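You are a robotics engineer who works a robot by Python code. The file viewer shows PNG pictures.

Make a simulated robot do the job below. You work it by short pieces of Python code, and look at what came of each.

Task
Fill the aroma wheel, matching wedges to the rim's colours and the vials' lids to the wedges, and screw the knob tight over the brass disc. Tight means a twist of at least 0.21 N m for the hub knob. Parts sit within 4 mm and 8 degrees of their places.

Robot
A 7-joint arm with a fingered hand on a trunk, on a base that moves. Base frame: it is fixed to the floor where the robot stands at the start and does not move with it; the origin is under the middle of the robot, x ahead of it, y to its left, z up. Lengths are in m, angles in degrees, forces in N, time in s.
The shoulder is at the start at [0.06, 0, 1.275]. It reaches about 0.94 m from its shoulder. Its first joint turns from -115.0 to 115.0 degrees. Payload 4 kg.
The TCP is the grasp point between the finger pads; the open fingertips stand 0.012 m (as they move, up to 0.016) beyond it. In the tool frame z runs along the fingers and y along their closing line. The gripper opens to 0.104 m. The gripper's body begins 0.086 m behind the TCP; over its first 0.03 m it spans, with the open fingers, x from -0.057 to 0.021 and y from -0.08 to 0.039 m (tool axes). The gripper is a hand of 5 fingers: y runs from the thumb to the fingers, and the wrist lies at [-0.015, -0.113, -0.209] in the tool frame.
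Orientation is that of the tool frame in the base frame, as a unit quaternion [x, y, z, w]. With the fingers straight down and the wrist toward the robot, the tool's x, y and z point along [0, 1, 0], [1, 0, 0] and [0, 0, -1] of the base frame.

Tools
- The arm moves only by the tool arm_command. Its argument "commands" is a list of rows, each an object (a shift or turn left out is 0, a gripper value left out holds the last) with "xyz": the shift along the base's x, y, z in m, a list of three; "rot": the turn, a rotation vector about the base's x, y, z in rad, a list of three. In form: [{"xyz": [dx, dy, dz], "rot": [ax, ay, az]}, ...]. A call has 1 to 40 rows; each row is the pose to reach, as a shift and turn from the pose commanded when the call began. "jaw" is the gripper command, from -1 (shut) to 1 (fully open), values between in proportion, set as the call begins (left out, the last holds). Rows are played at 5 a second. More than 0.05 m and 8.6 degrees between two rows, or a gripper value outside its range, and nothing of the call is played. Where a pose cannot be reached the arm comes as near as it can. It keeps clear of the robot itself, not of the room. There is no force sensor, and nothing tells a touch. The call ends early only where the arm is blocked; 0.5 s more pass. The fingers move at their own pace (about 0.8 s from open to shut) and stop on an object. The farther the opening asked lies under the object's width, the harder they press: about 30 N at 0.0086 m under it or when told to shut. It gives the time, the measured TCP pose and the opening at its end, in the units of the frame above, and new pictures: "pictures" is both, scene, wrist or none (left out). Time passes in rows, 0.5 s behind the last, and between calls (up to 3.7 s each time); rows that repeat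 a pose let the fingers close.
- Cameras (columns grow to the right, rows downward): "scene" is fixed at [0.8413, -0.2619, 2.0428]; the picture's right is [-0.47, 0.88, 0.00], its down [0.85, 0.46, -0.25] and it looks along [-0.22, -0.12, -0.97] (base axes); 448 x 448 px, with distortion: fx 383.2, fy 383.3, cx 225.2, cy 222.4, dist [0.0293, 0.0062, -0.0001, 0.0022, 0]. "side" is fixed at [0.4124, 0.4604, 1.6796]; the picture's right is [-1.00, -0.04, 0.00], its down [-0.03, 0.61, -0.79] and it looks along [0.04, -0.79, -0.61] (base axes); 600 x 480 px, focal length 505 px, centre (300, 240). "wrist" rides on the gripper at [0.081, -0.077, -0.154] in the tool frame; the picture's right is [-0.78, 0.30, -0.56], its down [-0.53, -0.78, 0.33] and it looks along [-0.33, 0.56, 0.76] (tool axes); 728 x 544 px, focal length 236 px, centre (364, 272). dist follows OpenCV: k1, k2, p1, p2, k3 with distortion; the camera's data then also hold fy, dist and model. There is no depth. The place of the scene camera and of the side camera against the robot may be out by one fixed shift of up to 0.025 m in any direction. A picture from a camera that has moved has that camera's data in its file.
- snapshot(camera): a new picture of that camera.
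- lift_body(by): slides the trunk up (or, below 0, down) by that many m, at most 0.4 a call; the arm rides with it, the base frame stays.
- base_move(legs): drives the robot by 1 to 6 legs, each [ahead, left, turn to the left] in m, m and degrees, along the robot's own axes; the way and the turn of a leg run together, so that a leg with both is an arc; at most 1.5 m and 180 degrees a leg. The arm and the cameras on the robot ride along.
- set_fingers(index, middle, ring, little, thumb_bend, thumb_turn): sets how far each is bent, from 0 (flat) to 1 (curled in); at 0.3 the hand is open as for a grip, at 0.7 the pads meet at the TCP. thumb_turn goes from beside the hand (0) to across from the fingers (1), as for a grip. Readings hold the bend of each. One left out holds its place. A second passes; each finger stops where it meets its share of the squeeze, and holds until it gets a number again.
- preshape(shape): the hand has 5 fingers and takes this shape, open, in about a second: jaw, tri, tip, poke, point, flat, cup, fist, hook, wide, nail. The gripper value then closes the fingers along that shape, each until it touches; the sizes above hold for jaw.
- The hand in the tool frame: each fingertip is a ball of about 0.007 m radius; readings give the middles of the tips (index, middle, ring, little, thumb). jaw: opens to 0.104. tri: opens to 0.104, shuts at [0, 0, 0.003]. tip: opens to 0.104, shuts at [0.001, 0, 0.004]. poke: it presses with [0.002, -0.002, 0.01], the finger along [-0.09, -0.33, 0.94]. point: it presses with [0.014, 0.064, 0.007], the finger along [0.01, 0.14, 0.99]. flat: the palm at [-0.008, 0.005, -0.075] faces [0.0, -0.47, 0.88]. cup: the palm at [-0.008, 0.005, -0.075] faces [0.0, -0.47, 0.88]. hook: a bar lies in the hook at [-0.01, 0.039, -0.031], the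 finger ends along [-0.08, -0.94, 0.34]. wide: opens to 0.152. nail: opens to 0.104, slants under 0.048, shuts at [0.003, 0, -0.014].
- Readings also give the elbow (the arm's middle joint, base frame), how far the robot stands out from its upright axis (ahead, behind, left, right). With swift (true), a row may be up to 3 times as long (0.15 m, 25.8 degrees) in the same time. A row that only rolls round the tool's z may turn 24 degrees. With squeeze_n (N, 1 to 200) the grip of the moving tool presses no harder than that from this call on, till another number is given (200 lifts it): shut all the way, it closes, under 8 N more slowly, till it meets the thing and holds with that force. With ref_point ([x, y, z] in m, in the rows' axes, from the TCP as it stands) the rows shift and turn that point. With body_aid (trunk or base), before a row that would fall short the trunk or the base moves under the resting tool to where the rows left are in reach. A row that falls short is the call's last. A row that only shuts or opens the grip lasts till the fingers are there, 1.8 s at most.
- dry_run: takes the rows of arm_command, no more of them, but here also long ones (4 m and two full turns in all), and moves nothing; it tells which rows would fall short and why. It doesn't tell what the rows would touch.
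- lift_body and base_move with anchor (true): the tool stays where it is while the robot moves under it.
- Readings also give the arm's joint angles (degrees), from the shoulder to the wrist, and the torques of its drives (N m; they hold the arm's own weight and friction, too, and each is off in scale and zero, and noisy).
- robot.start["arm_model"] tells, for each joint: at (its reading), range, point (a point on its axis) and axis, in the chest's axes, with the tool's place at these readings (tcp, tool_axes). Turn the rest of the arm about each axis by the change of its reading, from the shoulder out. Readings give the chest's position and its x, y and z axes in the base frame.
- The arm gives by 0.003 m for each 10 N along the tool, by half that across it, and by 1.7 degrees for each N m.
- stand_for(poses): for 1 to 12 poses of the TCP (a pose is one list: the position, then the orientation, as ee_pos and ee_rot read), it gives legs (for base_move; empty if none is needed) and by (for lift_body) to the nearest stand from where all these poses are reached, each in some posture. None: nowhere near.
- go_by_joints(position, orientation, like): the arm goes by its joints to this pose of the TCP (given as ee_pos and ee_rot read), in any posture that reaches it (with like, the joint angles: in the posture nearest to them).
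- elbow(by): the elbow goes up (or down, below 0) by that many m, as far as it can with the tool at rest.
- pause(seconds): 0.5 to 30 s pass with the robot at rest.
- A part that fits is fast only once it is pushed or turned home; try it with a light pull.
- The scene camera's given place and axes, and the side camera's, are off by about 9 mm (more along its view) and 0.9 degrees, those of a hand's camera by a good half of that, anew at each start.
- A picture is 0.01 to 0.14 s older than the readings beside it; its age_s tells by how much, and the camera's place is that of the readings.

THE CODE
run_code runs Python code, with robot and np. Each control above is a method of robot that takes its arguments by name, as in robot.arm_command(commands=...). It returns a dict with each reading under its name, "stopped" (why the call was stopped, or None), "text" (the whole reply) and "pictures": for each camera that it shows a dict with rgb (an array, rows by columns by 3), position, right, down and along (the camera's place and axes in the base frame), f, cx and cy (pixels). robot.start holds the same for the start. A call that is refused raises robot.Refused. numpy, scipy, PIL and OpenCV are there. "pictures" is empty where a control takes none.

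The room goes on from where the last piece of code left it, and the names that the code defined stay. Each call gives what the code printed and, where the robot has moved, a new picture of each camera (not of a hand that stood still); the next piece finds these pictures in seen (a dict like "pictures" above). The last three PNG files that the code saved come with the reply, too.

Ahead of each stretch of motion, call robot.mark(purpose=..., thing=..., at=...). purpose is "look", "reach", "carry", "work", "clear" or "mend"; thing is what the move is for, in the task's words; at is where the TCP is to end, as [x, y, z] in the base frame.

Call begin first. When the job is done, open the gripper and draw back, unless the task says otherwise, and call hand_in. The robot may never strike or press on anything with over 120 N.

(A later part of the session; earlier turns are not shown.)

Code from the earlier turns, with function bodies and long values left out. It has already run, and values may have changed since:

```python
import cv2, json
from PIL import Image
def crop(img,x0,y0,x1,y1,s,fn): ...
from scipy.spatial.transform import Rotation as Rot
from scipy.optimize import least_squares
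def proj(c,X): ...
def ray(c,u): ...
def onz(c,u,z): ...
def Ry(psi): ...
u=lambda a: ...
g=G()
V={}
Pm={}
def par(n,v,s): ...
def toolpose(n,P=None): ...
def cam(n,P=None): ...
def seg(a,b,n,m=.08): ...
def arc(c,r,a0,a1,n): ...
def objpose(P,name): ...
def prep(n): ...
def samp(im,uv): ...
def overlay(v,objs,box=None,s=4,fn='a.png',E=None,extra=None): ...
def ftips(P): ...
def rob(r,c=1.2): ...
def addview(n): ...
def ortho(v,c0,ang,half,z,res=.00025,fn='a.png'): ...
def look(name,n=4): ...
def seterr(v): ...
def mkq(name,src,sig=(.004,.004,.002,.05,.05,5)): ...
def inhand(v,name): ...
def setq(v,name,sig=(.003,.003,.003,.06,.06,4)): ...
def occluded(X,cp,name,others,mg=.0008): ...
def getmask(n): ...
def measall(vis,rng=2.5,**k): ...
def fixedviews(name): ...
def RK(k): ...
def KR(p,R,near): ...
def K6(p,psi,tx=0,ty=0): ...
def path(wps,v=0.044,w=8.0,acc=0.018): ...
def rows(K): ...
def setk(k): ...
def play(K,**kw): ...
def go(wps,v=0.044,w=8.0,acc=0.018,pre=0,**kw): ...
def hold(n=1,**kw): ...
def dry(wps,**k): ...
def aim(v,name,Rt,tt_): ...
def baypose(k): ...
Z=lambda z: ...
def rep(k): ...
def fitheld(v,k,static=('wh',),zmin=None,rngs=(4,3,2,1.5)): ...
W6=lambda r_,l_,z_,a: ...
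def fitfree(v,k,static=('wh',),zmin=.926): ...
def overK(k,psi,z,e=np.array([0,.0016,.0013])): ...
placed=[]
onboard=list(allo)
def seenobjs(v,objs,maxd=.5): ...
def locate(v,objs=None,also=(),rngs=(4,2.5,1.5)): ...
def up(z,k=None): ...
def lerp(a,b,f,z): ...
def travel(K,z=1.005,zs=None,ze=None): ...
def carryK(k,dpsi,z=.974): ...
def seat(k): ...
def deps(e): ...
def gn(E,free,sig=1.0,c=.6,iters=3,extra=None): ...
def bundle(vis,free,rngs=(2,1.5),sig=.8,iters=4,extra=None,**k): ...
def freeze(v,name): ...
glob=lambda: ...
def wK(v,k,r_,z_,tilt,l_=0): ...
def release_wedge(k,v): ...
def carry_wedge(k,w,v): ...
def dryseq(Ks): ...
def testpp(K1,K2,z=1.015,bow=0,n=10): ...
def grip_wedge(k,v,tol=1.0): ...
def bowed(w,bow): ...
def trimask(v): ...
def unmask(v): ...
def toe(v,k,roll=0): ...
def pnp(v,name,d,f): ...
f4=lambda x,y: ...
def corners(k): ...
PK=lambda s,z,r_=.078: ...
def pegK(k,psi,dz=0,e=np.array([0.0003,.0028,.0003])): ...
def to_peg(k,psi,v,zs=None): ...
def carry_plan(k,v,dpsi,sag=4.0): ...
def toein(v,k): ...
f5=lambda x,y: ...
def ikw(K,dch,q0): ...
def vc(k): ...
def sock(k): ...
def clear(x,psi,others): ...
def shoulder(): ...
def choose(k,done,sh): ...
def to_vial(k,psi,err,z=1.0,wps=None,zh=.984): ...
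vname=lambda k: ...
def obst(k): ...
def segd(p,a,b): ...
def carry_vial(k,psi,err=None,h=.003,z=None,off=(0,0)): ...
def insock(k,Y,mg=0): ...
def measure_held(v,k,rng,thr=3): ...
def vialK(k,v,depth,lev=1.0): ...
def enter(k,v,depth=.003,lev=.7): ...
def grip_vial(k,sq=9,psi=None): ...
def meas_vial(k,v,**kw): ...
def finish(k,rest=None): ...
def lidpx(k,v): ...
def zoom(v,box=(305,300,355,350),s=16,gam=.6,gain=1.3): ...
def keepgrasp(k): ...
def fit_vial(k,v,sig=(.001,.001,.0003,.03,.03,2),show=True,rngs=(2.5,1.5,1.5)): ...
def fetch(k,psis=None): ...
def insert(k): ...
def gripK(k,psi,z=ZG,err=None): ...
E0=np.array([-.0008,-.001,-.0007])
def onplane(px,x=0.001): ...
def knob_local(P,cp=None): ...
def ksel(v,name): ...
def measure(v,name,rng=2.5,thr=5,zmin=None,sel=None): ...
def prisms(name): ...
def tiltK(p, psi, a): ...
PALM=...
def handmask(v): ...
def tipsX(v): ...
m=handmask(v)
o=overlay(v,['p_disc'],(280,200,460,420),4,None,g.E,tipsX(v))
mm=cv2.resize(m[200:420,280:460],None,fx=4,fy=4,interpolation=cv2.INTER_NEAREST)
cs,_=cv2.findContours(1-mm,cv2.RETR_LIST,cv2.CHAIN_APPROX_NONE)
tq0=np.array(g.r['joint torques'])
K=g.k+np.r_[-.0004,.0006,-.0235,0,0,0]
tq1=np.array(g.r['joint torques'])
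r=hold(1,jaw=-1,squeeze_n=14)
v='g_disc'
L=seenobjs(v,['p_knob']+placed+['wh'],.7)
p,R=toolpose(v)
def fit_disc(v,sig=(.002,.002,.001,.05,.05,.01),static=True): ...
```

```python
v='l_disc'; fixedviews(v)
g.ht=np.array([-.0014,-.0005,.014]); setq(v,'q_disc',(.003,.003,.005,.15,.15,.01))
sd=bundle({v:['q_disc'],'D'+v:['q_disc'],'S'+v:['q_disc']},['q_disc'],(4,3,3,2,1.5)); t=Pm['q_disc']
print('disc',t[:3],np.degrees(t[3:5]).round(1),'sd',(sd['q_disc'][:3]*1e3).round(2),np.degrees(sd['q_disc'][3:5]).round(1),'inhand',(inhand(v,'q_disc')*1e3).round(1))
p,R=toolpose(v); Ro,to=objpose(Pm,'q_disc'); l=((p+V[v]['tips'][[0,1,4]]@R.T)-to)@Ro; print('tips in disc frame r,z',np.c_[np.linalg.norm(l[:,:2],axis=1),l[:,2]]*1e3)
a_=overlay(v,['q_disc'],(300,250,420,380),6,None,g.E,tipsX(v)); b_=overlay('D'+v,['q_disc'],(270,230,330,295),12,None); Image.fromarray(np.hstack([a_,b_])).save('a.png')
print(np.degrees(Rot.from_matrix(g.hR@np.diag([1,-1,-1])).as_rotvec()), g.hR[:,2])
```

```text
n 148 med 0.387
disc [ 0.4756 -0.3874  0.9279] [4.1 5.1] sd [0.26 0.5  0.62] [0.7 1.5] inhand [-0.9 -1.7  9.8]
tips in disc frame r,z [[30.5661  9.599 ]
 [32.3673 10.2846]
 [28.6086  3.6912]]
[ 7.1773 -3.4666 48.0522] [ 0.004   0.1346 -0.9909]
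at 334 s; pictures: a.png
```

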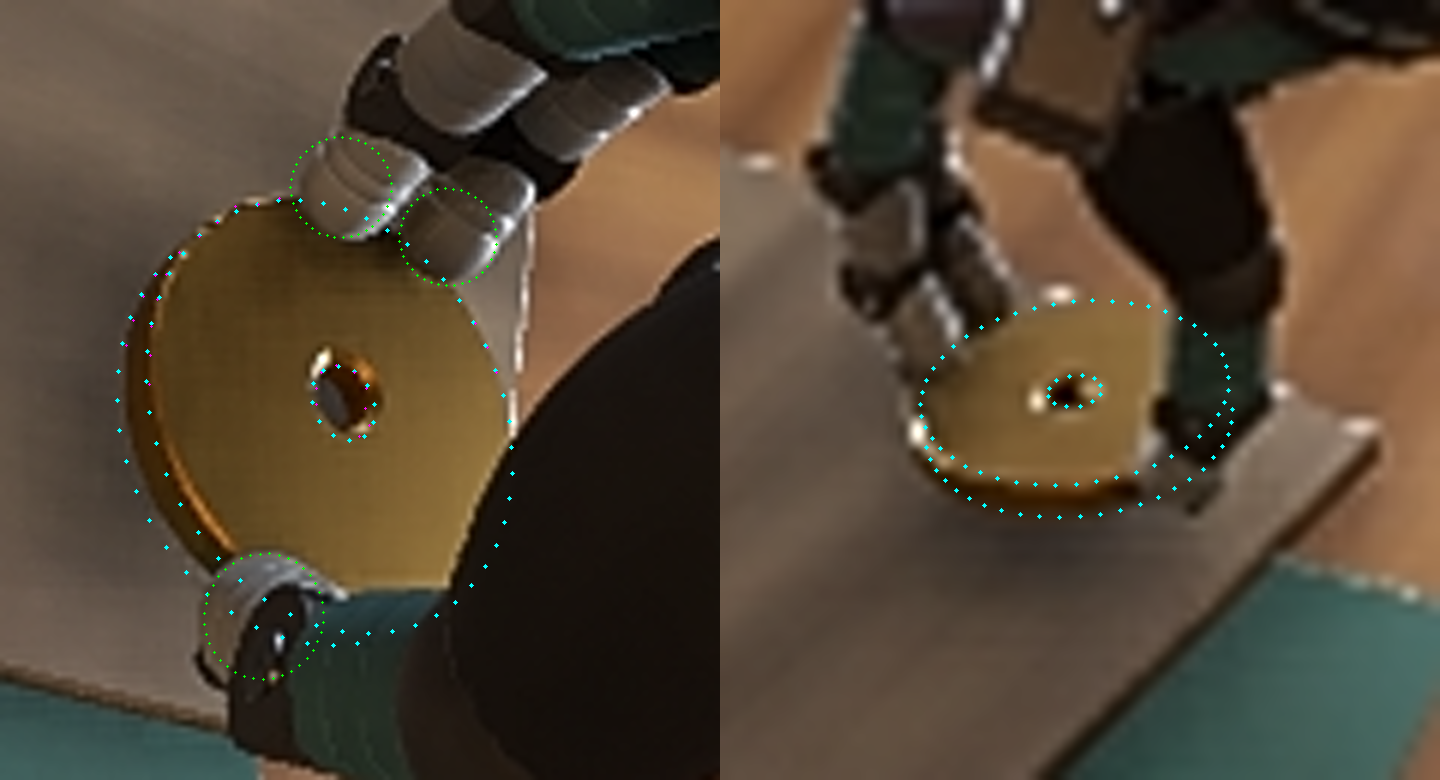

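```python
v='l_disc'
im=V[v]['rgb'][270:360,310:400].astype(np.float32)/255; o=cv2.resize((np.clip(im*1.4,0,1)**.75*255).astype(np.uint8),None,fx=10,fy=10,interpolation=cv2.INTER_CUBIC)
im=V['g_disc']['rgb'][270:360,310:400].astype(np.float32)/255; o2=cv2.resize((np.clip(im*1.4,0,1)**.75*255).astype(np.uint8),None,fx=10,fy=10,interpolation=cv2.INTER_CUBIC)
for im in (o,o2):
    for x in range(0,900,100):
        for y in range(0,900,100): cv2.circle(im,(x,y),2,(0,255,255),-1)
Image.fromarray(np.hstack([o2,o])).save('a.png')
def ringfit(pts,x0,sig):
    def curves(x,vv):
        R=Rot.from_rotvec([x[3],x[4],0]).as_matrix(); r,t,rh=Pm['dd']
        return [proj(cam(vv),arc([0,0,z],rr,0,360,720)[0]@R.T+x[:3]) for rr,z in((r-.0003,t-.0003),(r,0),(1e-6,t))]
    def f(x):
        out=[]
        for vv,L in pts.items():
            C=curves(x,vv)
            for i,P in enumerate(L):
                for q in P: out+=list(C[i][0]-q) if i==2 else [np.linalg.norm(C[i]-q,axis=1).min()]
        return np.r_[np.array(out)/.5,(x-x0)/sig]
    s=least_squares(f,x0,x_scale=[.001]*3+[.02]*2,diff_step=None); return s.x,np.abs(s.fun[:-5]).mean()*.5
W=lambda L:np.array(L)/6+[300,250]
pts={v:[W([(280,197),(240,208),(190,250),(158,310),(152,380),(167,450),(200,515),(228,550),(468,292),(492,345),(507,400)]),W([(125,370),(133,440),(165,515),(200,560)]),W([(345,392)])]}
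x,e=ringfit(pts,np.r_[.476,-.3885,.926,0,0],np.array([.01,.01,.01,.3,.3])); print(x[:3],np.degrees(x[3:]),e)
Pm['q_disc'][:5]=x; print(inhand(v,'q_disc')*1e3,g.hR[:,2])
p,R=toolpose(v); Ro,to=objpose(Pm,'q_disc'); l=((p+V[v]['tips'][[0,1,4]]@R.T)-to)@Ro; print('tips in disc frame r,z',np.c_[np.linalg.norm(l[:,:2],axis=1),l[:,2]]*1e3)
a_=overlay(v,['q_disc'],(300,250,420,380),6,None,None,tipsX(v)); b_=overlay('D'+v,['q_disc'],(270,230,330,295),12,None); Image.fromarray(np.hstack([a_,b_])).save('b.png')
```

```text
[ 0.4776 -0.3929  0.9221] [0.1566 4.1138] 0.19231143759615577
[-3.7434  3.4125 15.7037] [ 0.0444  0.0762 -0.9961]
tips in disc frame r,z [[26.8921 13.9288]
 [27.0227 13.7163]
 [34.0055 11.0129]]
at 334 s; pictures: a.png, b.png
```

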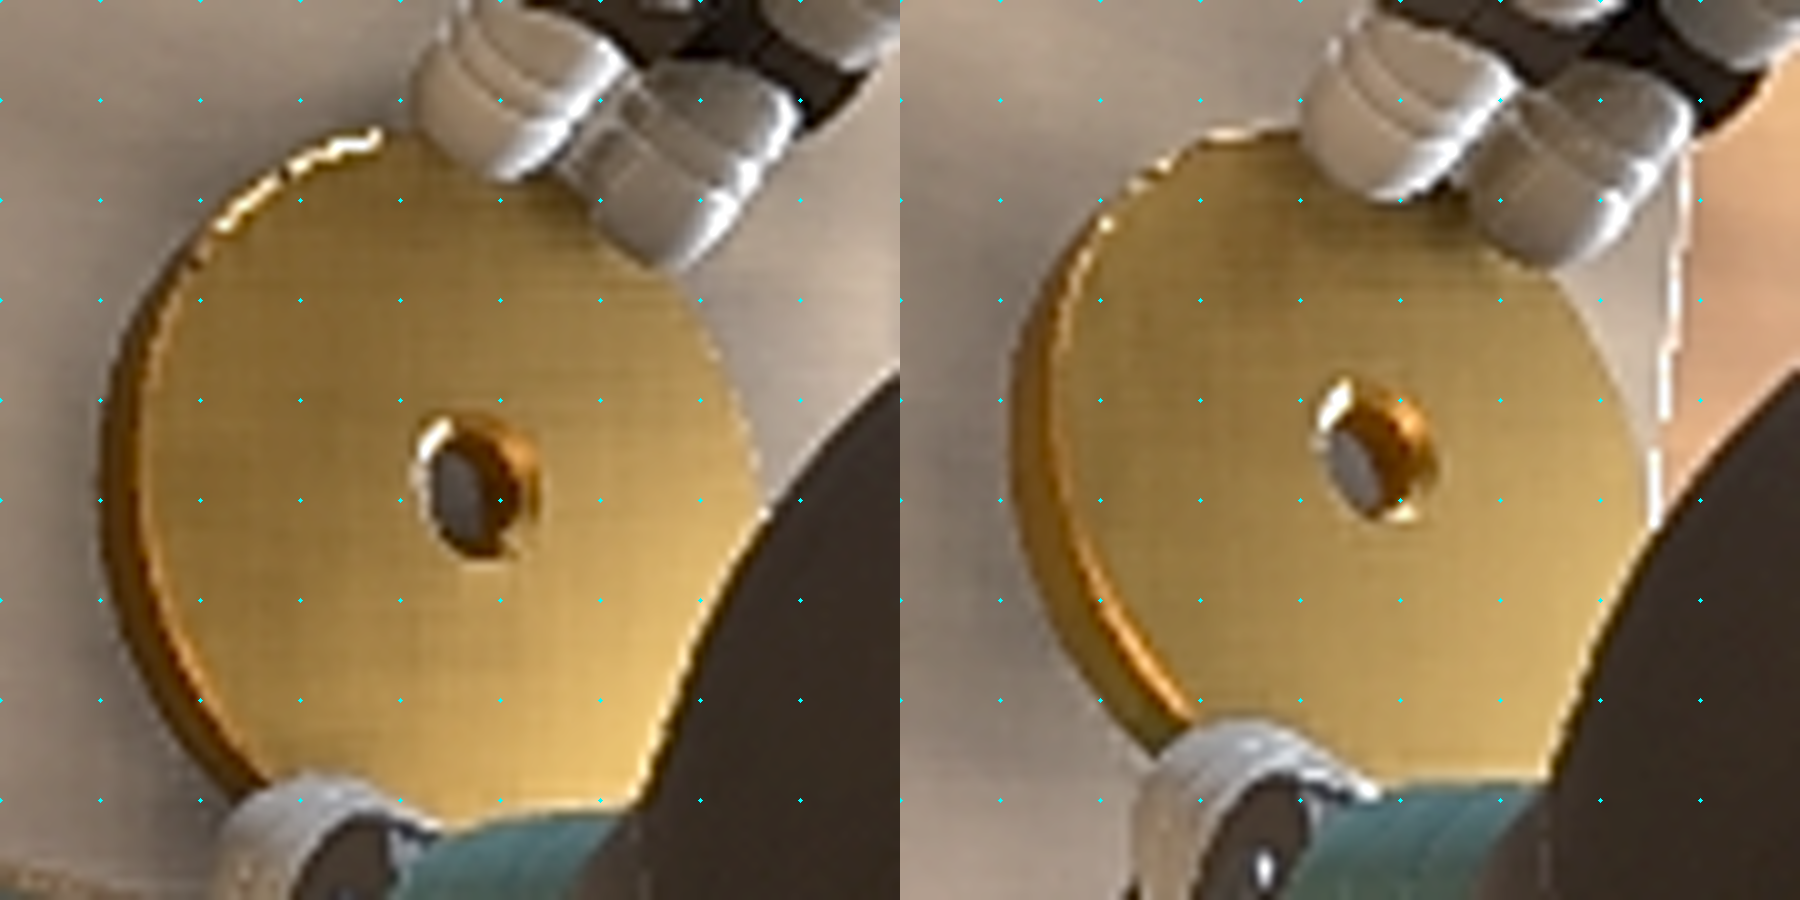

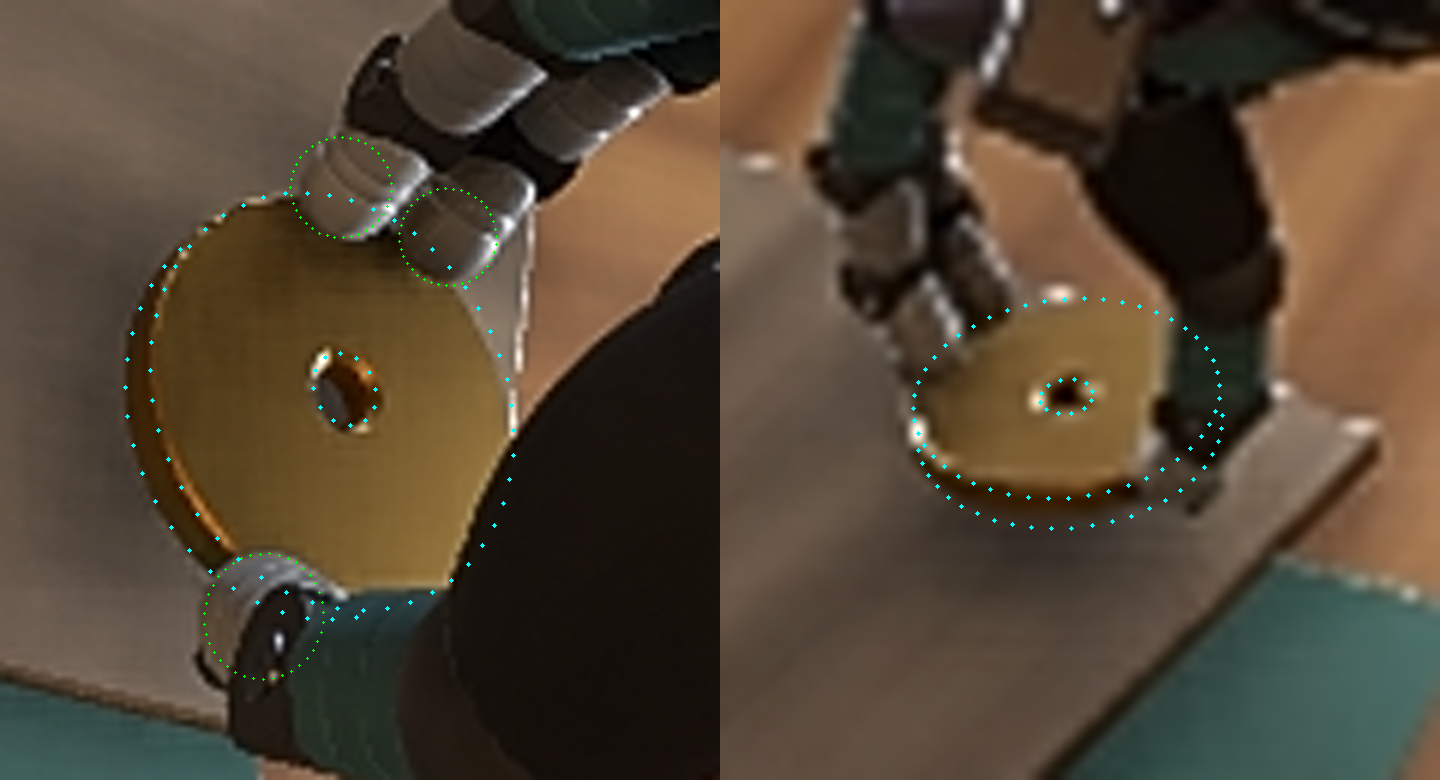

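```python
zb=Pm['zb'][0]
def edgefit(v,p0,p1,n=30,rng=4,mode='grad'):
    p0=np.array(p0,float);p1=np.array(p1,float); t=(p1-p0)/np.linalg.norm(p1-p0); nv=np.array([t[1],-t[0]]); s=np.arange(-rng,rng+.01,.25)
    B=p0+(p1-p0)*np.linspace(0,1,n)[:,None]; pr=samp(prep(v),B[:,None]+s[None,:,None]*nv).mean(0); return s,pr,nv
o=overlay('h_disc',[],(280,230,440,450),4,None); o2=overlay('g_blusq',[],(230,300,450,520),4,None); Image.fromarray(np.hstack([o,o2])).save('a.png')
A=[onz(cam('h_disc'),np.array(q,float),zb) for q in [(398.5,150),(384.5,290),(0,293),(322,366)]]; print(np.array(A))
c=cam('g_blusq'); B=[onz(c,np.array(q,float)/6+[244,316],zb) for q in [(790,345),(548,838),(0,545),(290,770)]]; print(np.array(B))
def tri2(obs):
    M=np.zeros((3,3));b=np.zeros(3)
    for v,q in obs:
        c=cam(v);d=ray(c,np.array(q,float));d/=np.linalg.norm(d);P=np.eye(3)-np.outer(d,d);M+=P;b+=P@c['position']
    return np.linalg.solve(M,b)
print('mat corner',tri2([('h_disc',(339.5,431)),('g_disc',(358.5,432)),('Dl_disc',(333,280.3)),('Sl_disc',(256,173))]))
```

```text
[[ 0.7102 -0.5876  0.9093]
 [ 0.4966 -0.4555  0.9093]
 [ 0.538  -0.2196  0.9093]
 [ 0.45   -0.3639  0.9093]]
[[ 0.489  -0.4528  0.9093]
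 [ 0.4285 -0.4138  0.9093]
 [ 0.4644 -0.3397  0.9093]
 [ 0.4393 -0.3776  0.9093]]
mat corner [ 0.4014 -0.3664  0.9035]
at 334 s; pictures: a.png
```

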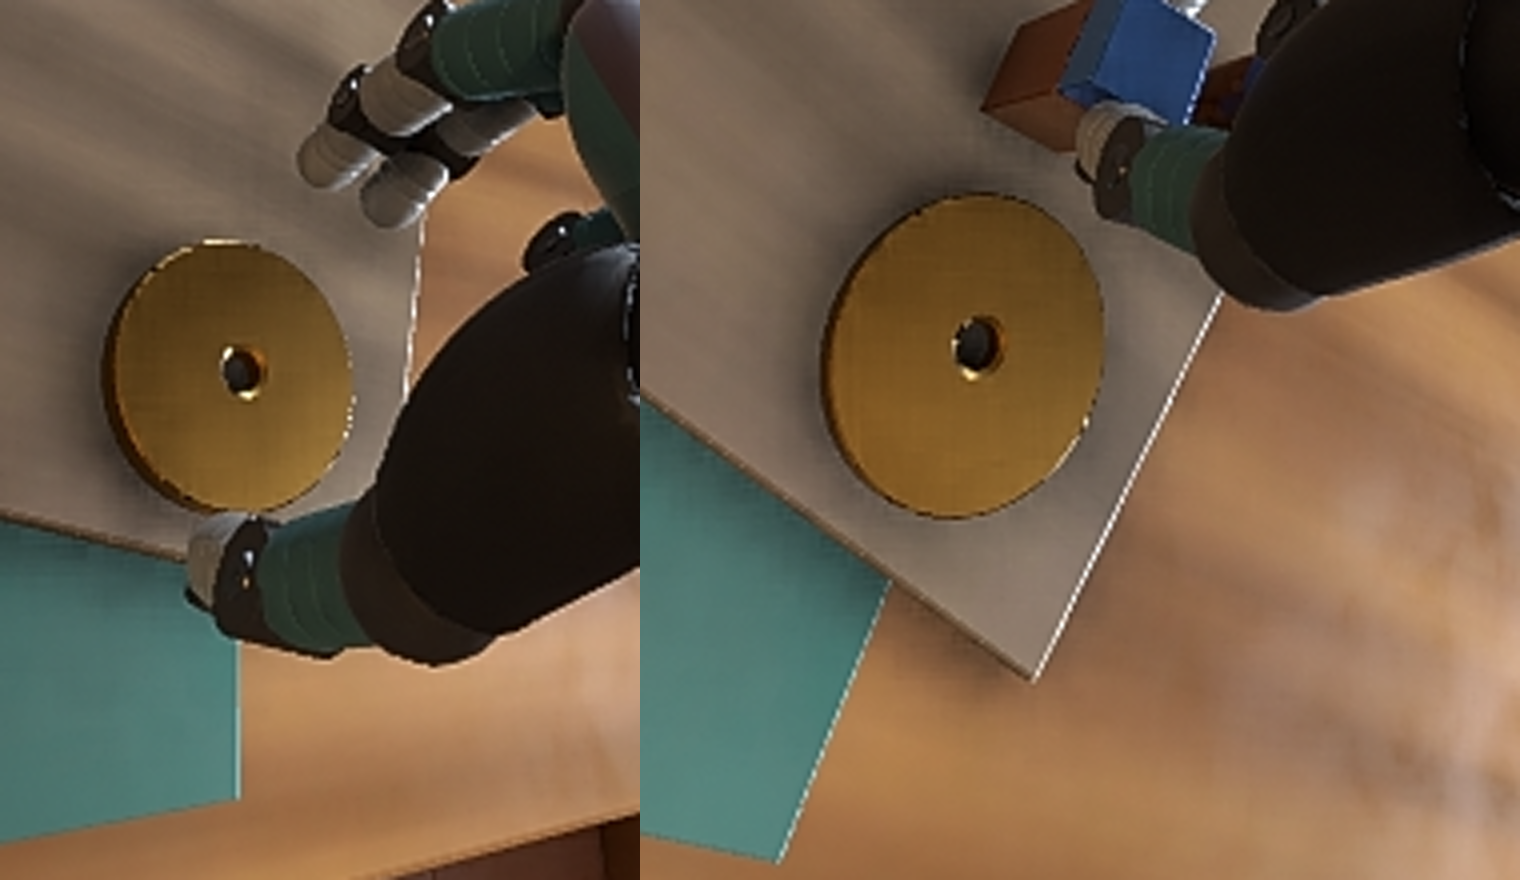

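```python
CN=onz(cam('g_blusq'),np.array([328.3,470.]),zb); print(CN)
tgt=CN+u(13.3)*.012*2**.5; print(tgt)
ht=np.array([-.0028,.002,.0135]); psi=-85
Kc=tiltK(np.r_[tgt[:2],zb]-Ry(psi)@ht-np.array([-.0013,-.0015,-.001])-[0,0,.0005],psi,1.2); a=g.k
wps=[lerp(a,Kc,.45,Kc[2]+.007),lerp(a,Kc,.95,Kc[2]+.004),Kc]; print(Kc)
if dry(wps):
    robot.mark(purpose='mend',thing='brass disc',at=[float(x) for x in Kc[:3]])
    go(wps,v=.025,w=7,acc=.008); look('s_disc0'); print(g.r['gripper_width'])
    hold(1,jaw=.31); v='s_disc'; look(v); handmask(v); L=seenobjs(v,onboard+placed+['wh'],.7); bundle({v:L},['v_'+v],(4,2.5,1.5)); seterr(v)
    par('p_disc',[*tgt[:2],0],[.005,.005,.001]); bundle({v:['p_disc']},['p_disc'],(6,4,2,1.5)); print(Pm['p_disc'],(Pm['p_disc'][:2]-CN[:2])@np.c_[u(-31.7)[:2],u(58.3)[:2]])
    overlay(v,['p_disc'],(280,220,440,400),5,'a.png',g.E,np.vstack([tipsX(v),seg(CN,CN+u(-31.7)*.1,50,0)[0],seg(CN,CN+u(58.3)*.1,50,0)[0]]))
```

```text
[ 0.4202 -0.4085  0.9093]
[ 0.4367 -0.4046  0.9093]
[  0.4407  -0.4009   0.9233 -85.      -1.1954  -0.1046]
every row is in reach

t 336.6 p [ 0.4421 -0.4019  0.9249] err mm [ 1.4 -1.   1.6] rot [-0.18  0.05  0.16] w 0.0447 q [  2.6  55.7  13.1 131.5  69.2 -50.7   3.3]
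0.0447
t 338.3 p [ 0.442  -0.4017  0.9249] err mm [ 1.3 -0.8  1.6] rot [-0.07  0.17  0.16] w 0.0671 q [  2.7  55.9  13.1 131.4  69.1 -50.6   3.3]
n 766 med 0.264
tool [ 0.4404 -0.4024  0.9232] err mm [-0.3 -1.5 -0. ] [0.04 0.28 0.19]
n 67 med 0.241
[ 0.4393 -0.4046 -0.    ] [0.0142 0.0133]
at 338 s; pictures: scene, wrist, side, a.png
```

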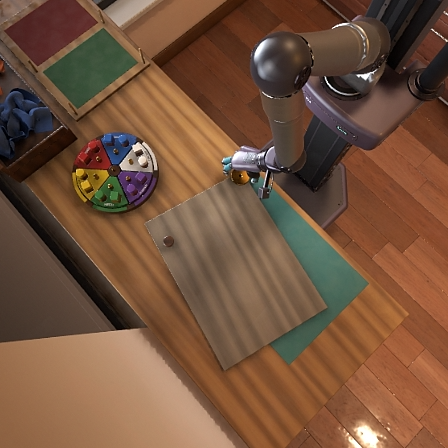

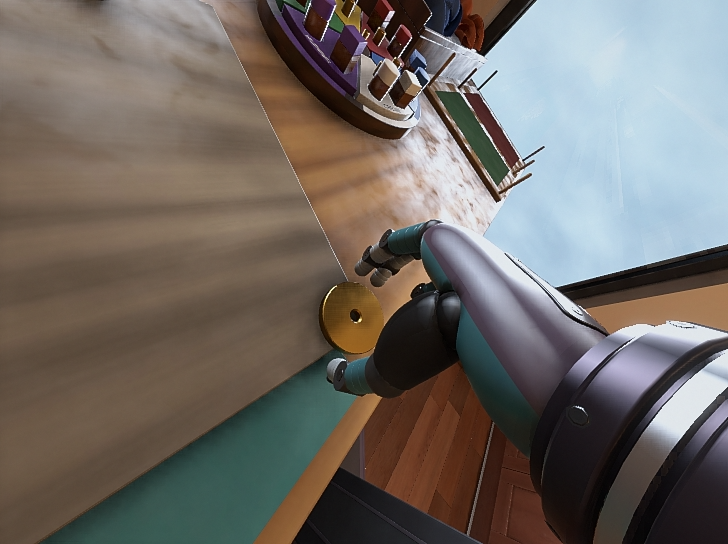

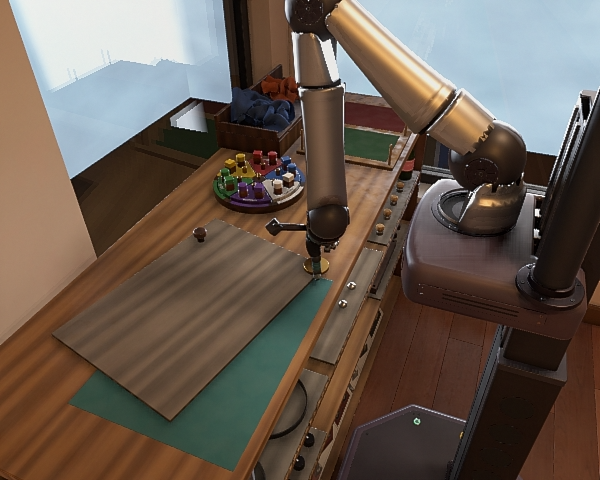

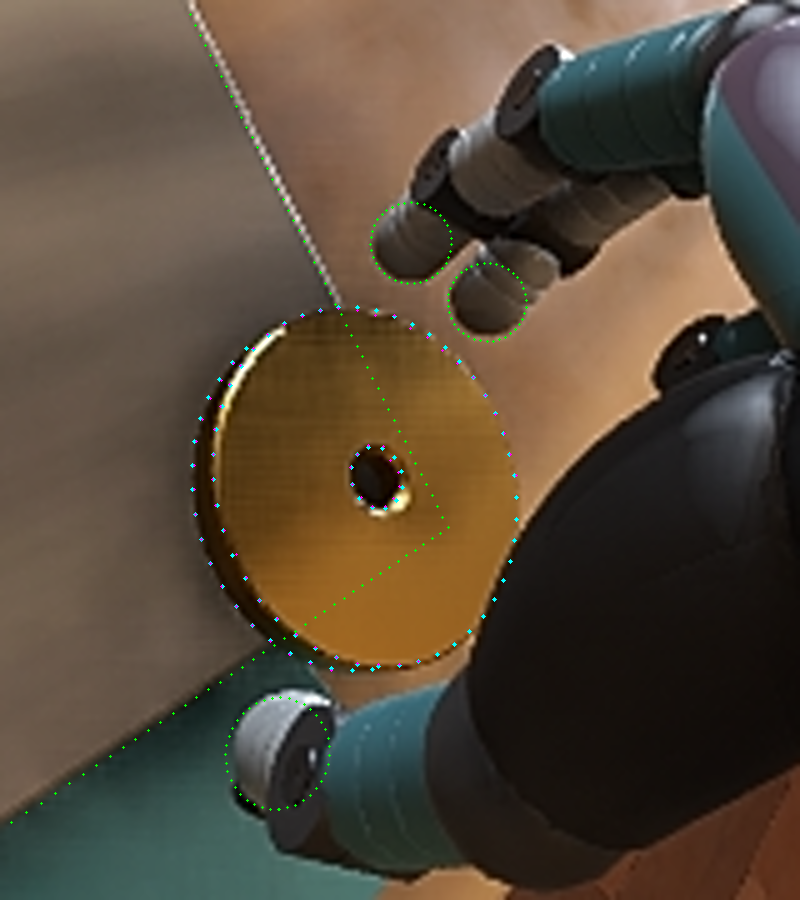

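```python
psi=-83.5; Kc=tiltK(np.r_[Pm['p_disc'][:2],.9156]-Ry(psi)@np.array([-.0005,-.001,0])-g.err,psi,1.2); print(Kc-g.k)
go([Kc],v=.006,acc=.005); r=hold(1,jaw=-1,squeeze_n=12); print(np.array(r['fingertips'])[[0,1,4]]*1e3)
v='g_disc2'; look(v); handmask(v); L=seenobjs(v,['p_knob']+placed+['wh'],.7)
par('q_disc',[*Pm['p_disc'][:2],Pm['zb'][0]+Pm['dz'][0],0,0,0],np.array([.003,.003,.0004,.02,.02,.01]))
bundle({v:L+['q_disc']},['v_'+v,'q_disc'],(4,2.5,1.5)); seterr(v); print(Pm['q_disc'],inhand(v,'q_disc'))
overlay(v,['q_disc'],(280,220,440,400),5,'b.png',g.E,tipsX(v))
p,R=toolpose(v); l=((p+V[v]['tips'][[0,1,4]]@R.T)-np.r_[Pm['q_disc'][:2],zb]); print('tips r,z',np.c_[np.linalg.norm(l[:,:2],axis=1),l[:,2]]*1e3)
if .047<r['gripper_width']<.058 and l[:,2].max()<.005:
    robot.mark(purpose='carry',thing='brass disc',at=[float(x) for x in np.r_[Pm['wh'][:2],.943]])
    go([g.k+Z(.02)],v=.01,acc=.005); fit_disc('l_disc2')
```

```text
[-0.0005 -0.0032 -0.0076  1.5     0.0031 -0.0313]
t 339.3 p [ 0.4407 -0.4033  0.9161] err mm [0.5 0.7 0.5] rot [ 0.03  0.3  -0.19] w 0.0671 q [  2.9  57.5  12.4 131.   66.5 -50.8   4.4]
t 340.9 p [ 0.4406 -0.4035  0.9162] err mm [0.4 0.5 0.6] rot [ 0.04  0.3  -0.31] w 0.0491 q [  2.9  57.5  12.4 131.   66.5 -50.8   4.5]
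[[  9.5  31.5   4.7]
 [ -9.1  32.6   4.4]
 [  0.2 -33.    2.8]]
n 777 med 0.307
tool [ 0.4401 -0.4041  0.9157] err mm [-0.1 -0.   0. ] [ 0.08  0.33 -0.38]
[ 0.4393 -0.4049  0.9087 -0.0031  0.0067 -0.    ] [-0.0008  0.0007  0.007 ]
tips r,z [[32.4647  2.24  ]
 [32.9423  2.6636]
 [33.7528  2.9704]]
t 342.1 p [ 0.4403 -0.4045  0.9353] err mm [ 0.1 -0.5 -0.3] rot [-0.08  0.29 -0.31] w 0.0486 q [  3.   53.2  12.8 132.8  69.1 -49.6   1.8]
n 873 med 0.258
tool [ 0.4397 -0.4049  0.9351] err mm [-0.4 -0.9 -0.6] [ 0.05  0.32 -0.39]
n 44 med 0.248
disc [ 0.4384 -0.4058  0.9278] [0.1 1.6] sd [0.43 0.56 0.82] [1.3 1.4] inhand [-1.4  0.5  7.3] was [-0.8  0.7  7. ] [[8.9, 30.3, 4.3], [-9.1, 32.6, 4.4], [0.2, -33.0, 2.8]]
at 342 s; pictures: scene, wrist, side, b.png, a.png
```

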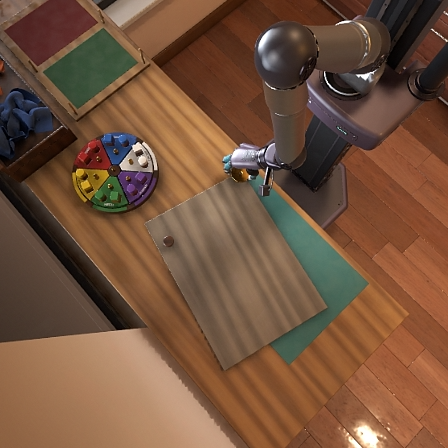

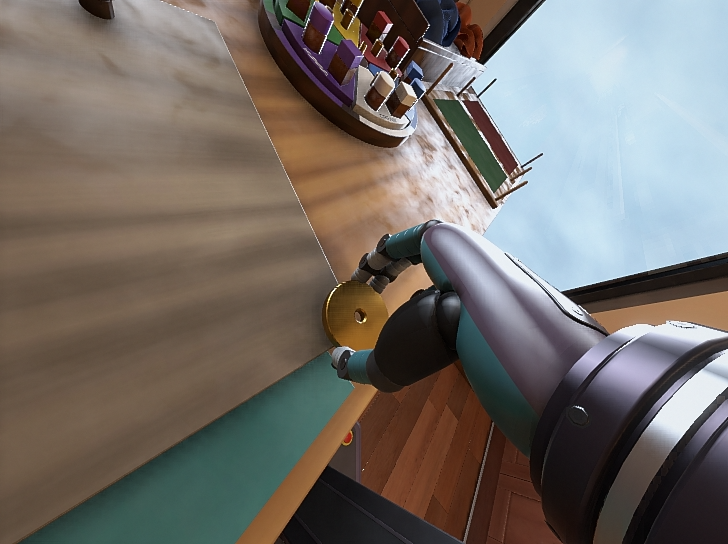

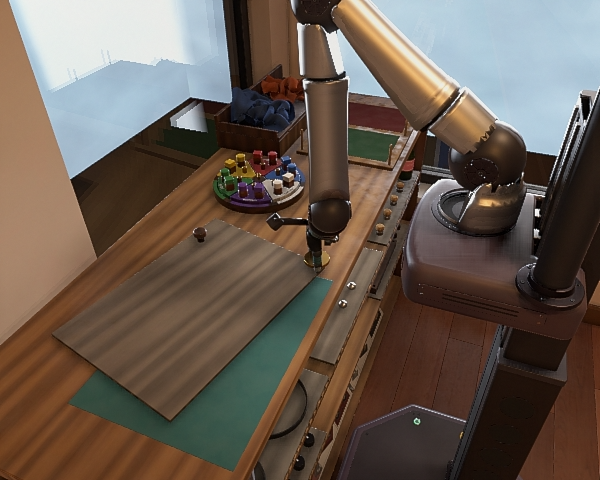

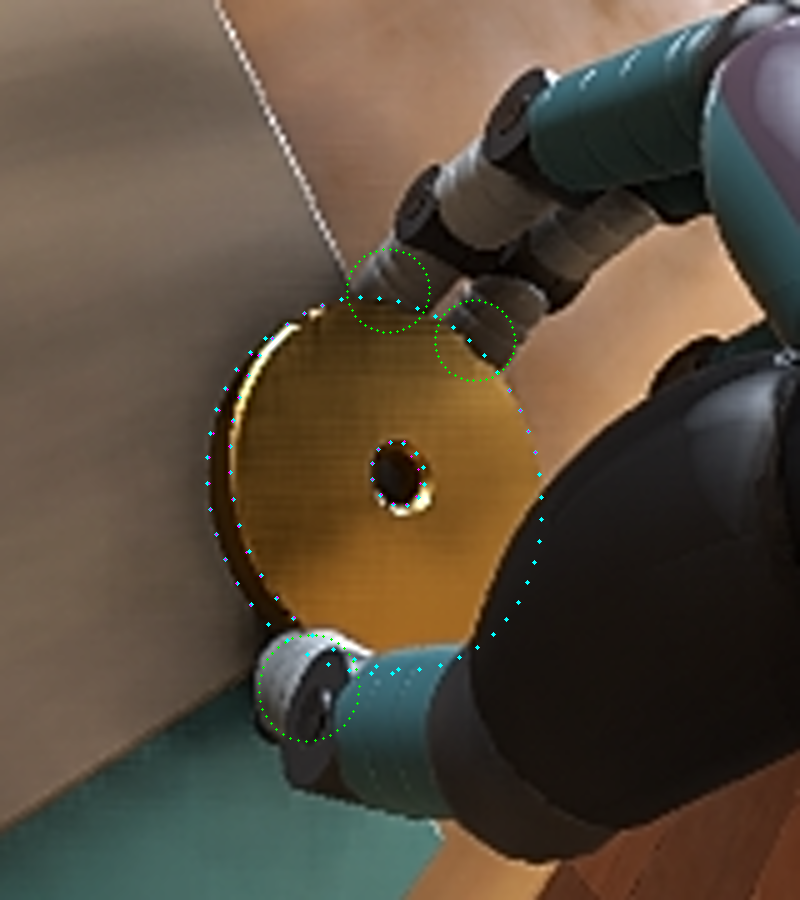

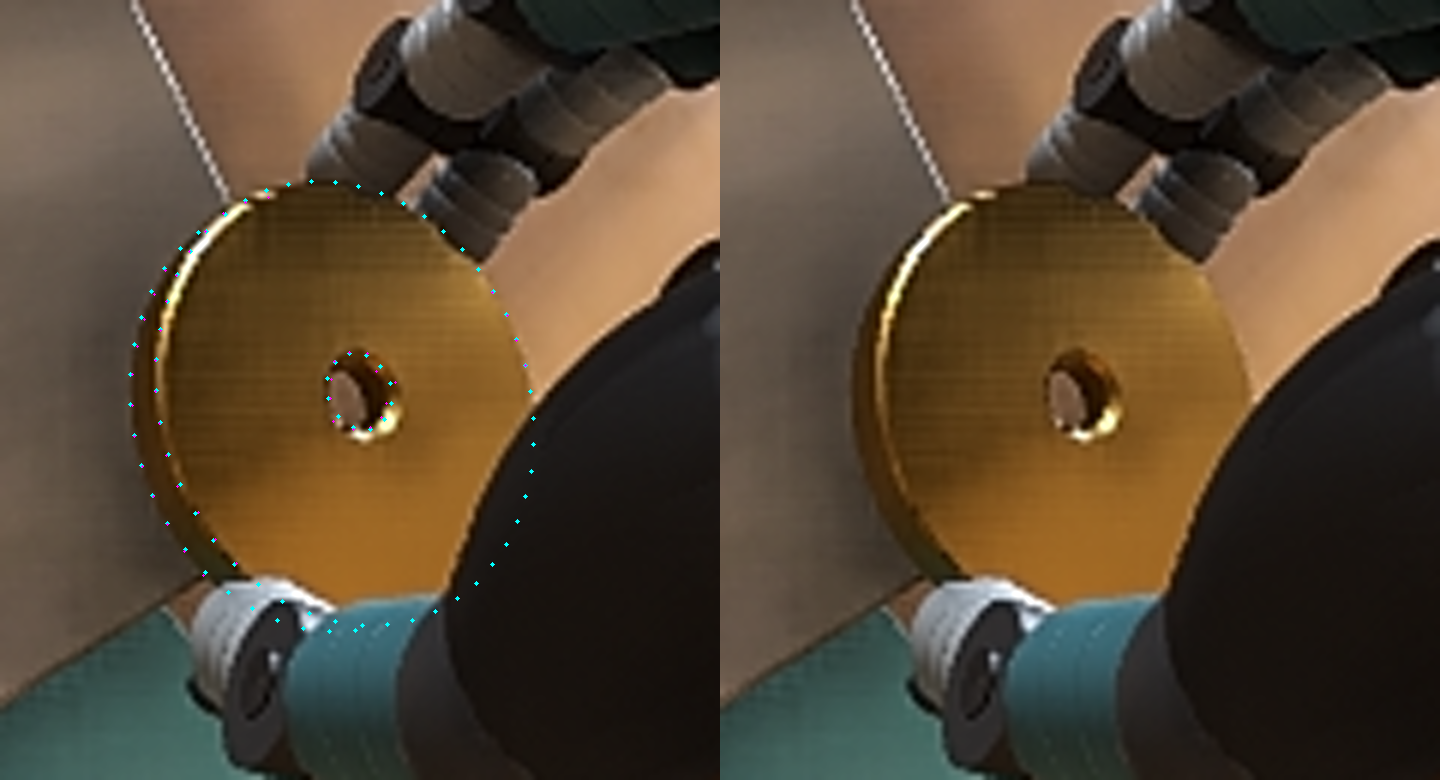

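```python
HUB=np.r_[Pm['wh'][:2],0]; psi=-66.3; g.ht=np.array([-.0011,.0005,.0071]); g.hR=toolpose('g_disc2')[1].T
K=tiltK(np.zeros(3),psi,1.2); K[:3]=HUB+[0,0,.953]-RK(K)@g.ht-E0; a=g.k
wps=[lerp(a,K,.1,.965),lerp(a,K,.45,.998),lerp(a,K,.9,.998),up(K[2]+.02,K),K]
if dry(wps,v=.04,acc=.014):
    go(wps,v=.04,acc=.014); fit_disc('i_disc',sig=(.001,.001,.0005,.02,.02,.01)); print('off mm',(Pm['q_disc'][:3]-HUB-[0,0,.9495])*1e3)
    X=arc(HUB+[0,0,.9495],.0036,0,360,16)[0]; a_=overlay('i_disc',['q_disc'],(345,300,375,330),24,None,None,X); b_=overlay('i_disc',[],(345,300,375,330),24,None); Image.fromarray(np.hstack([a_,b_])).save('b.png')
```

```text
every row is in reach

t 346.2 p [ 0.6103 -0.7473  0.9583] err mm [ 0.8 -1.5 -2.5] rot [-0.22  0.09 -0.27] w 0.0481 q [ 30.5  63.7   5.6  75.4 101.7 -16.5 -89.5]
n 849 med 0.295
tool [ 0.6097 -0.7461  0.9585] err mm [ 0.2 -0.2 -2.3] [-0.26  0.   -0.24]
n 43 med 0.287
disc [ 0.6083 -0.7463  0.9514] [-1.   0.3] sd [0.24 0.36 0.45] [0.7 1. ] inhand [-1.4 -0.5  7.1] was [-1.1  0.5  7.1] [[8.9, 30.3, 4.3], [-9.1, 32.6, 4.4], [0.2, -33.0, 2.8]]
off mm [0.3317 1.5457 1.8689]
at 346 s; pictures: scene, wrist, side, a.png, b.png
```

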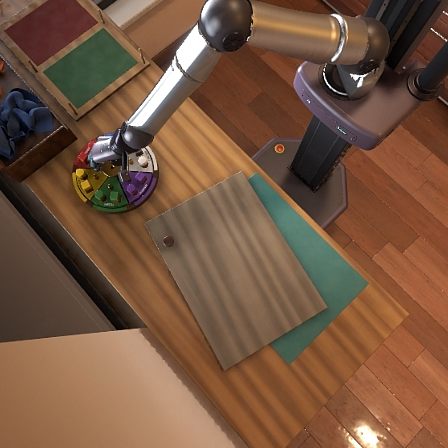

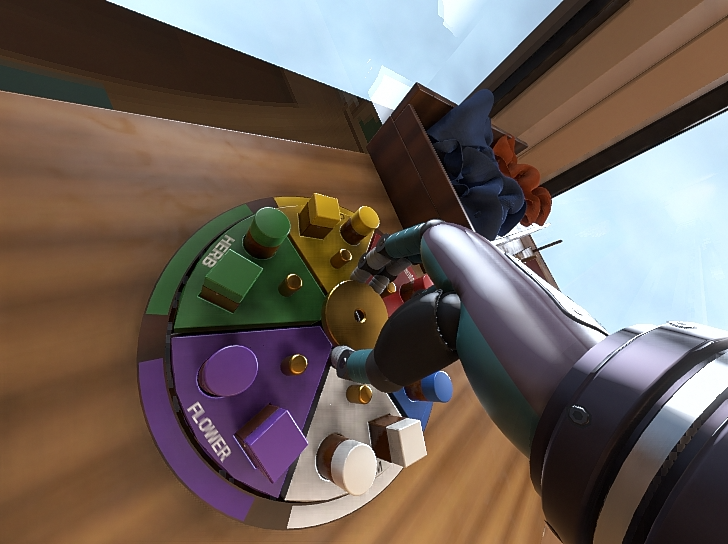

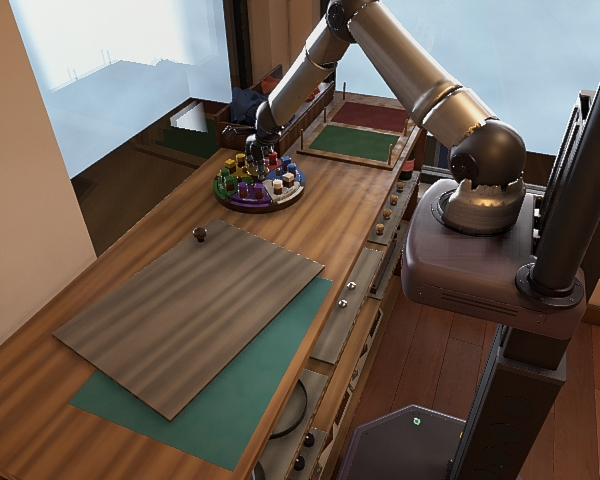

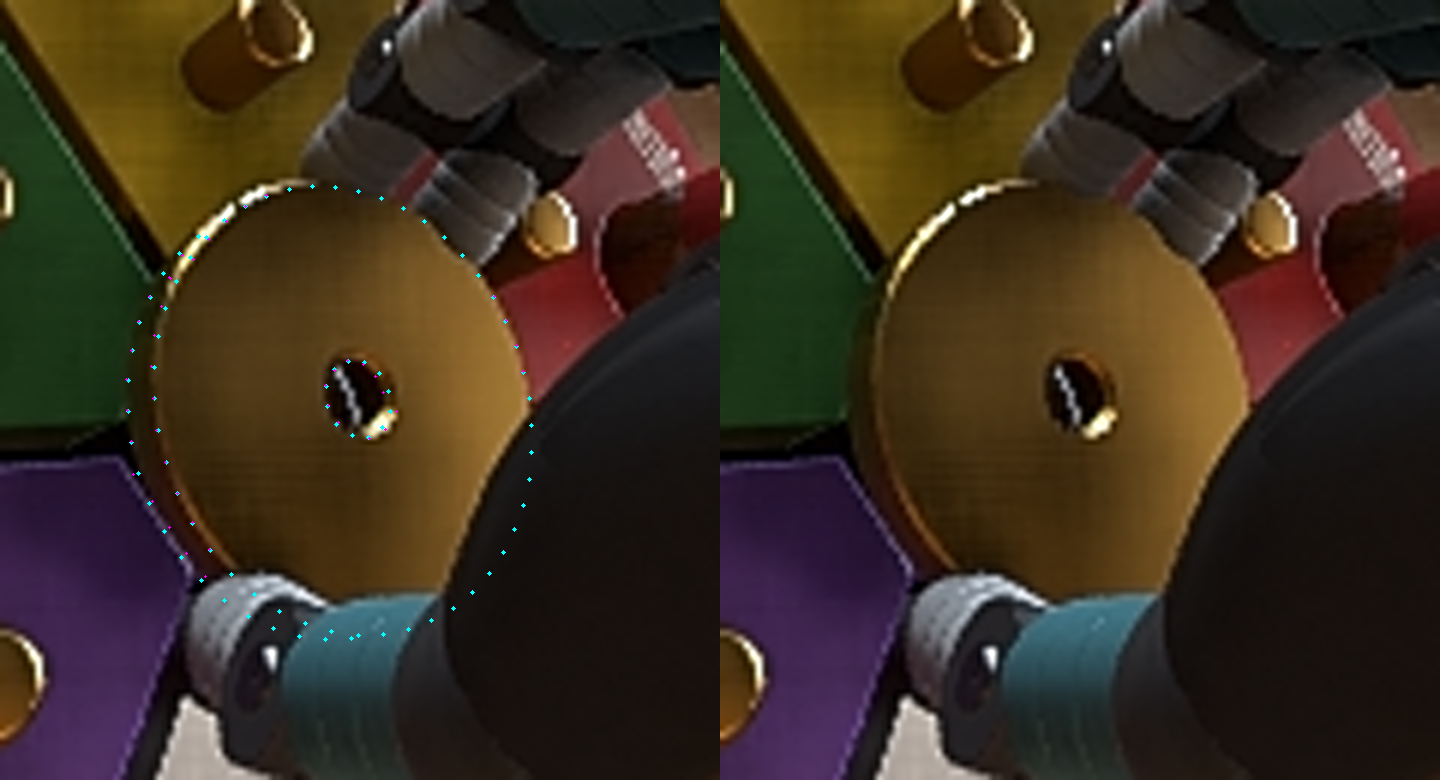

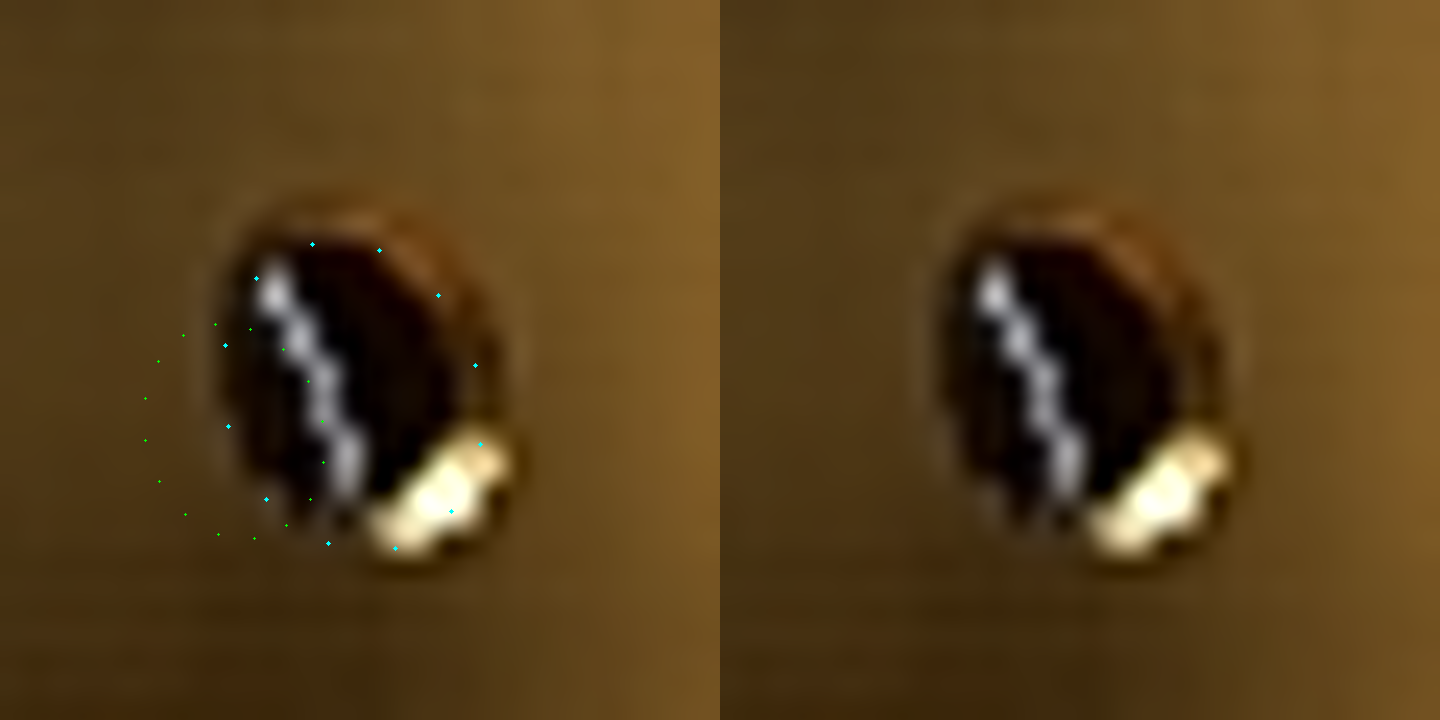

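```python
K1=g.k+np.r_[-.0006,-.001,0,0,0,0]
play([K1,K1-Z(.001),K1-Z(.003),K1-Z(.0055),K1-Z(.0075)]); g.ht=np.array([-.0013,.0002,.0071])
fit_disc('j_disc',sig=(.001,.001,.001,.02,.02,.01)); print('off mm',(Pm['q_disc'][:3]-HUB-[0,0,.9495])*1e3)
X=arc(HUB+[0,0,.9495],.0036,0,360,16)[0]; a_=overlay('j_disc',['q_disc'],(345,300,375,330),24,None,None,X); b_=overlay('j_disc',[],(345,300,375,330),24,None); Image.fromarray(np.hstack([a_,b_])).save('b.png')
```

```text
t 347.6 p [ 0.6075 -0.748   0.9535] err mm [-1.4 -1.2  0.2] rot [-0.09 -0.   -0.27] w 0.0481 q [ 30.1  64.5   4.7  75.2 100.6 -15.7 -87.9]
n 851 med 0.292
tool [ 0.608  -0.7468  0.9517] err mm [-0.9  0.  -1.6] [-0.2   0.05 -0.24]
n 40 med 0.279
disc [ 0.6067 -0.7475  0.9443] [-1.   0.7] sd [0.28 0.51 0.72] [0.7 1. ] inhand [-1.5 -0.1  7.4] was [-1.3  0.2  7.1] [[9.8, 31.3, 3.9], [-9.1, 32.6, 4.4], [0.2, -33.0, 2.8]]
off mm [-1.3155  0.4021 -5.211 ]
at 348 s; pictures: scene, wrist, side, a.png, b.png
```

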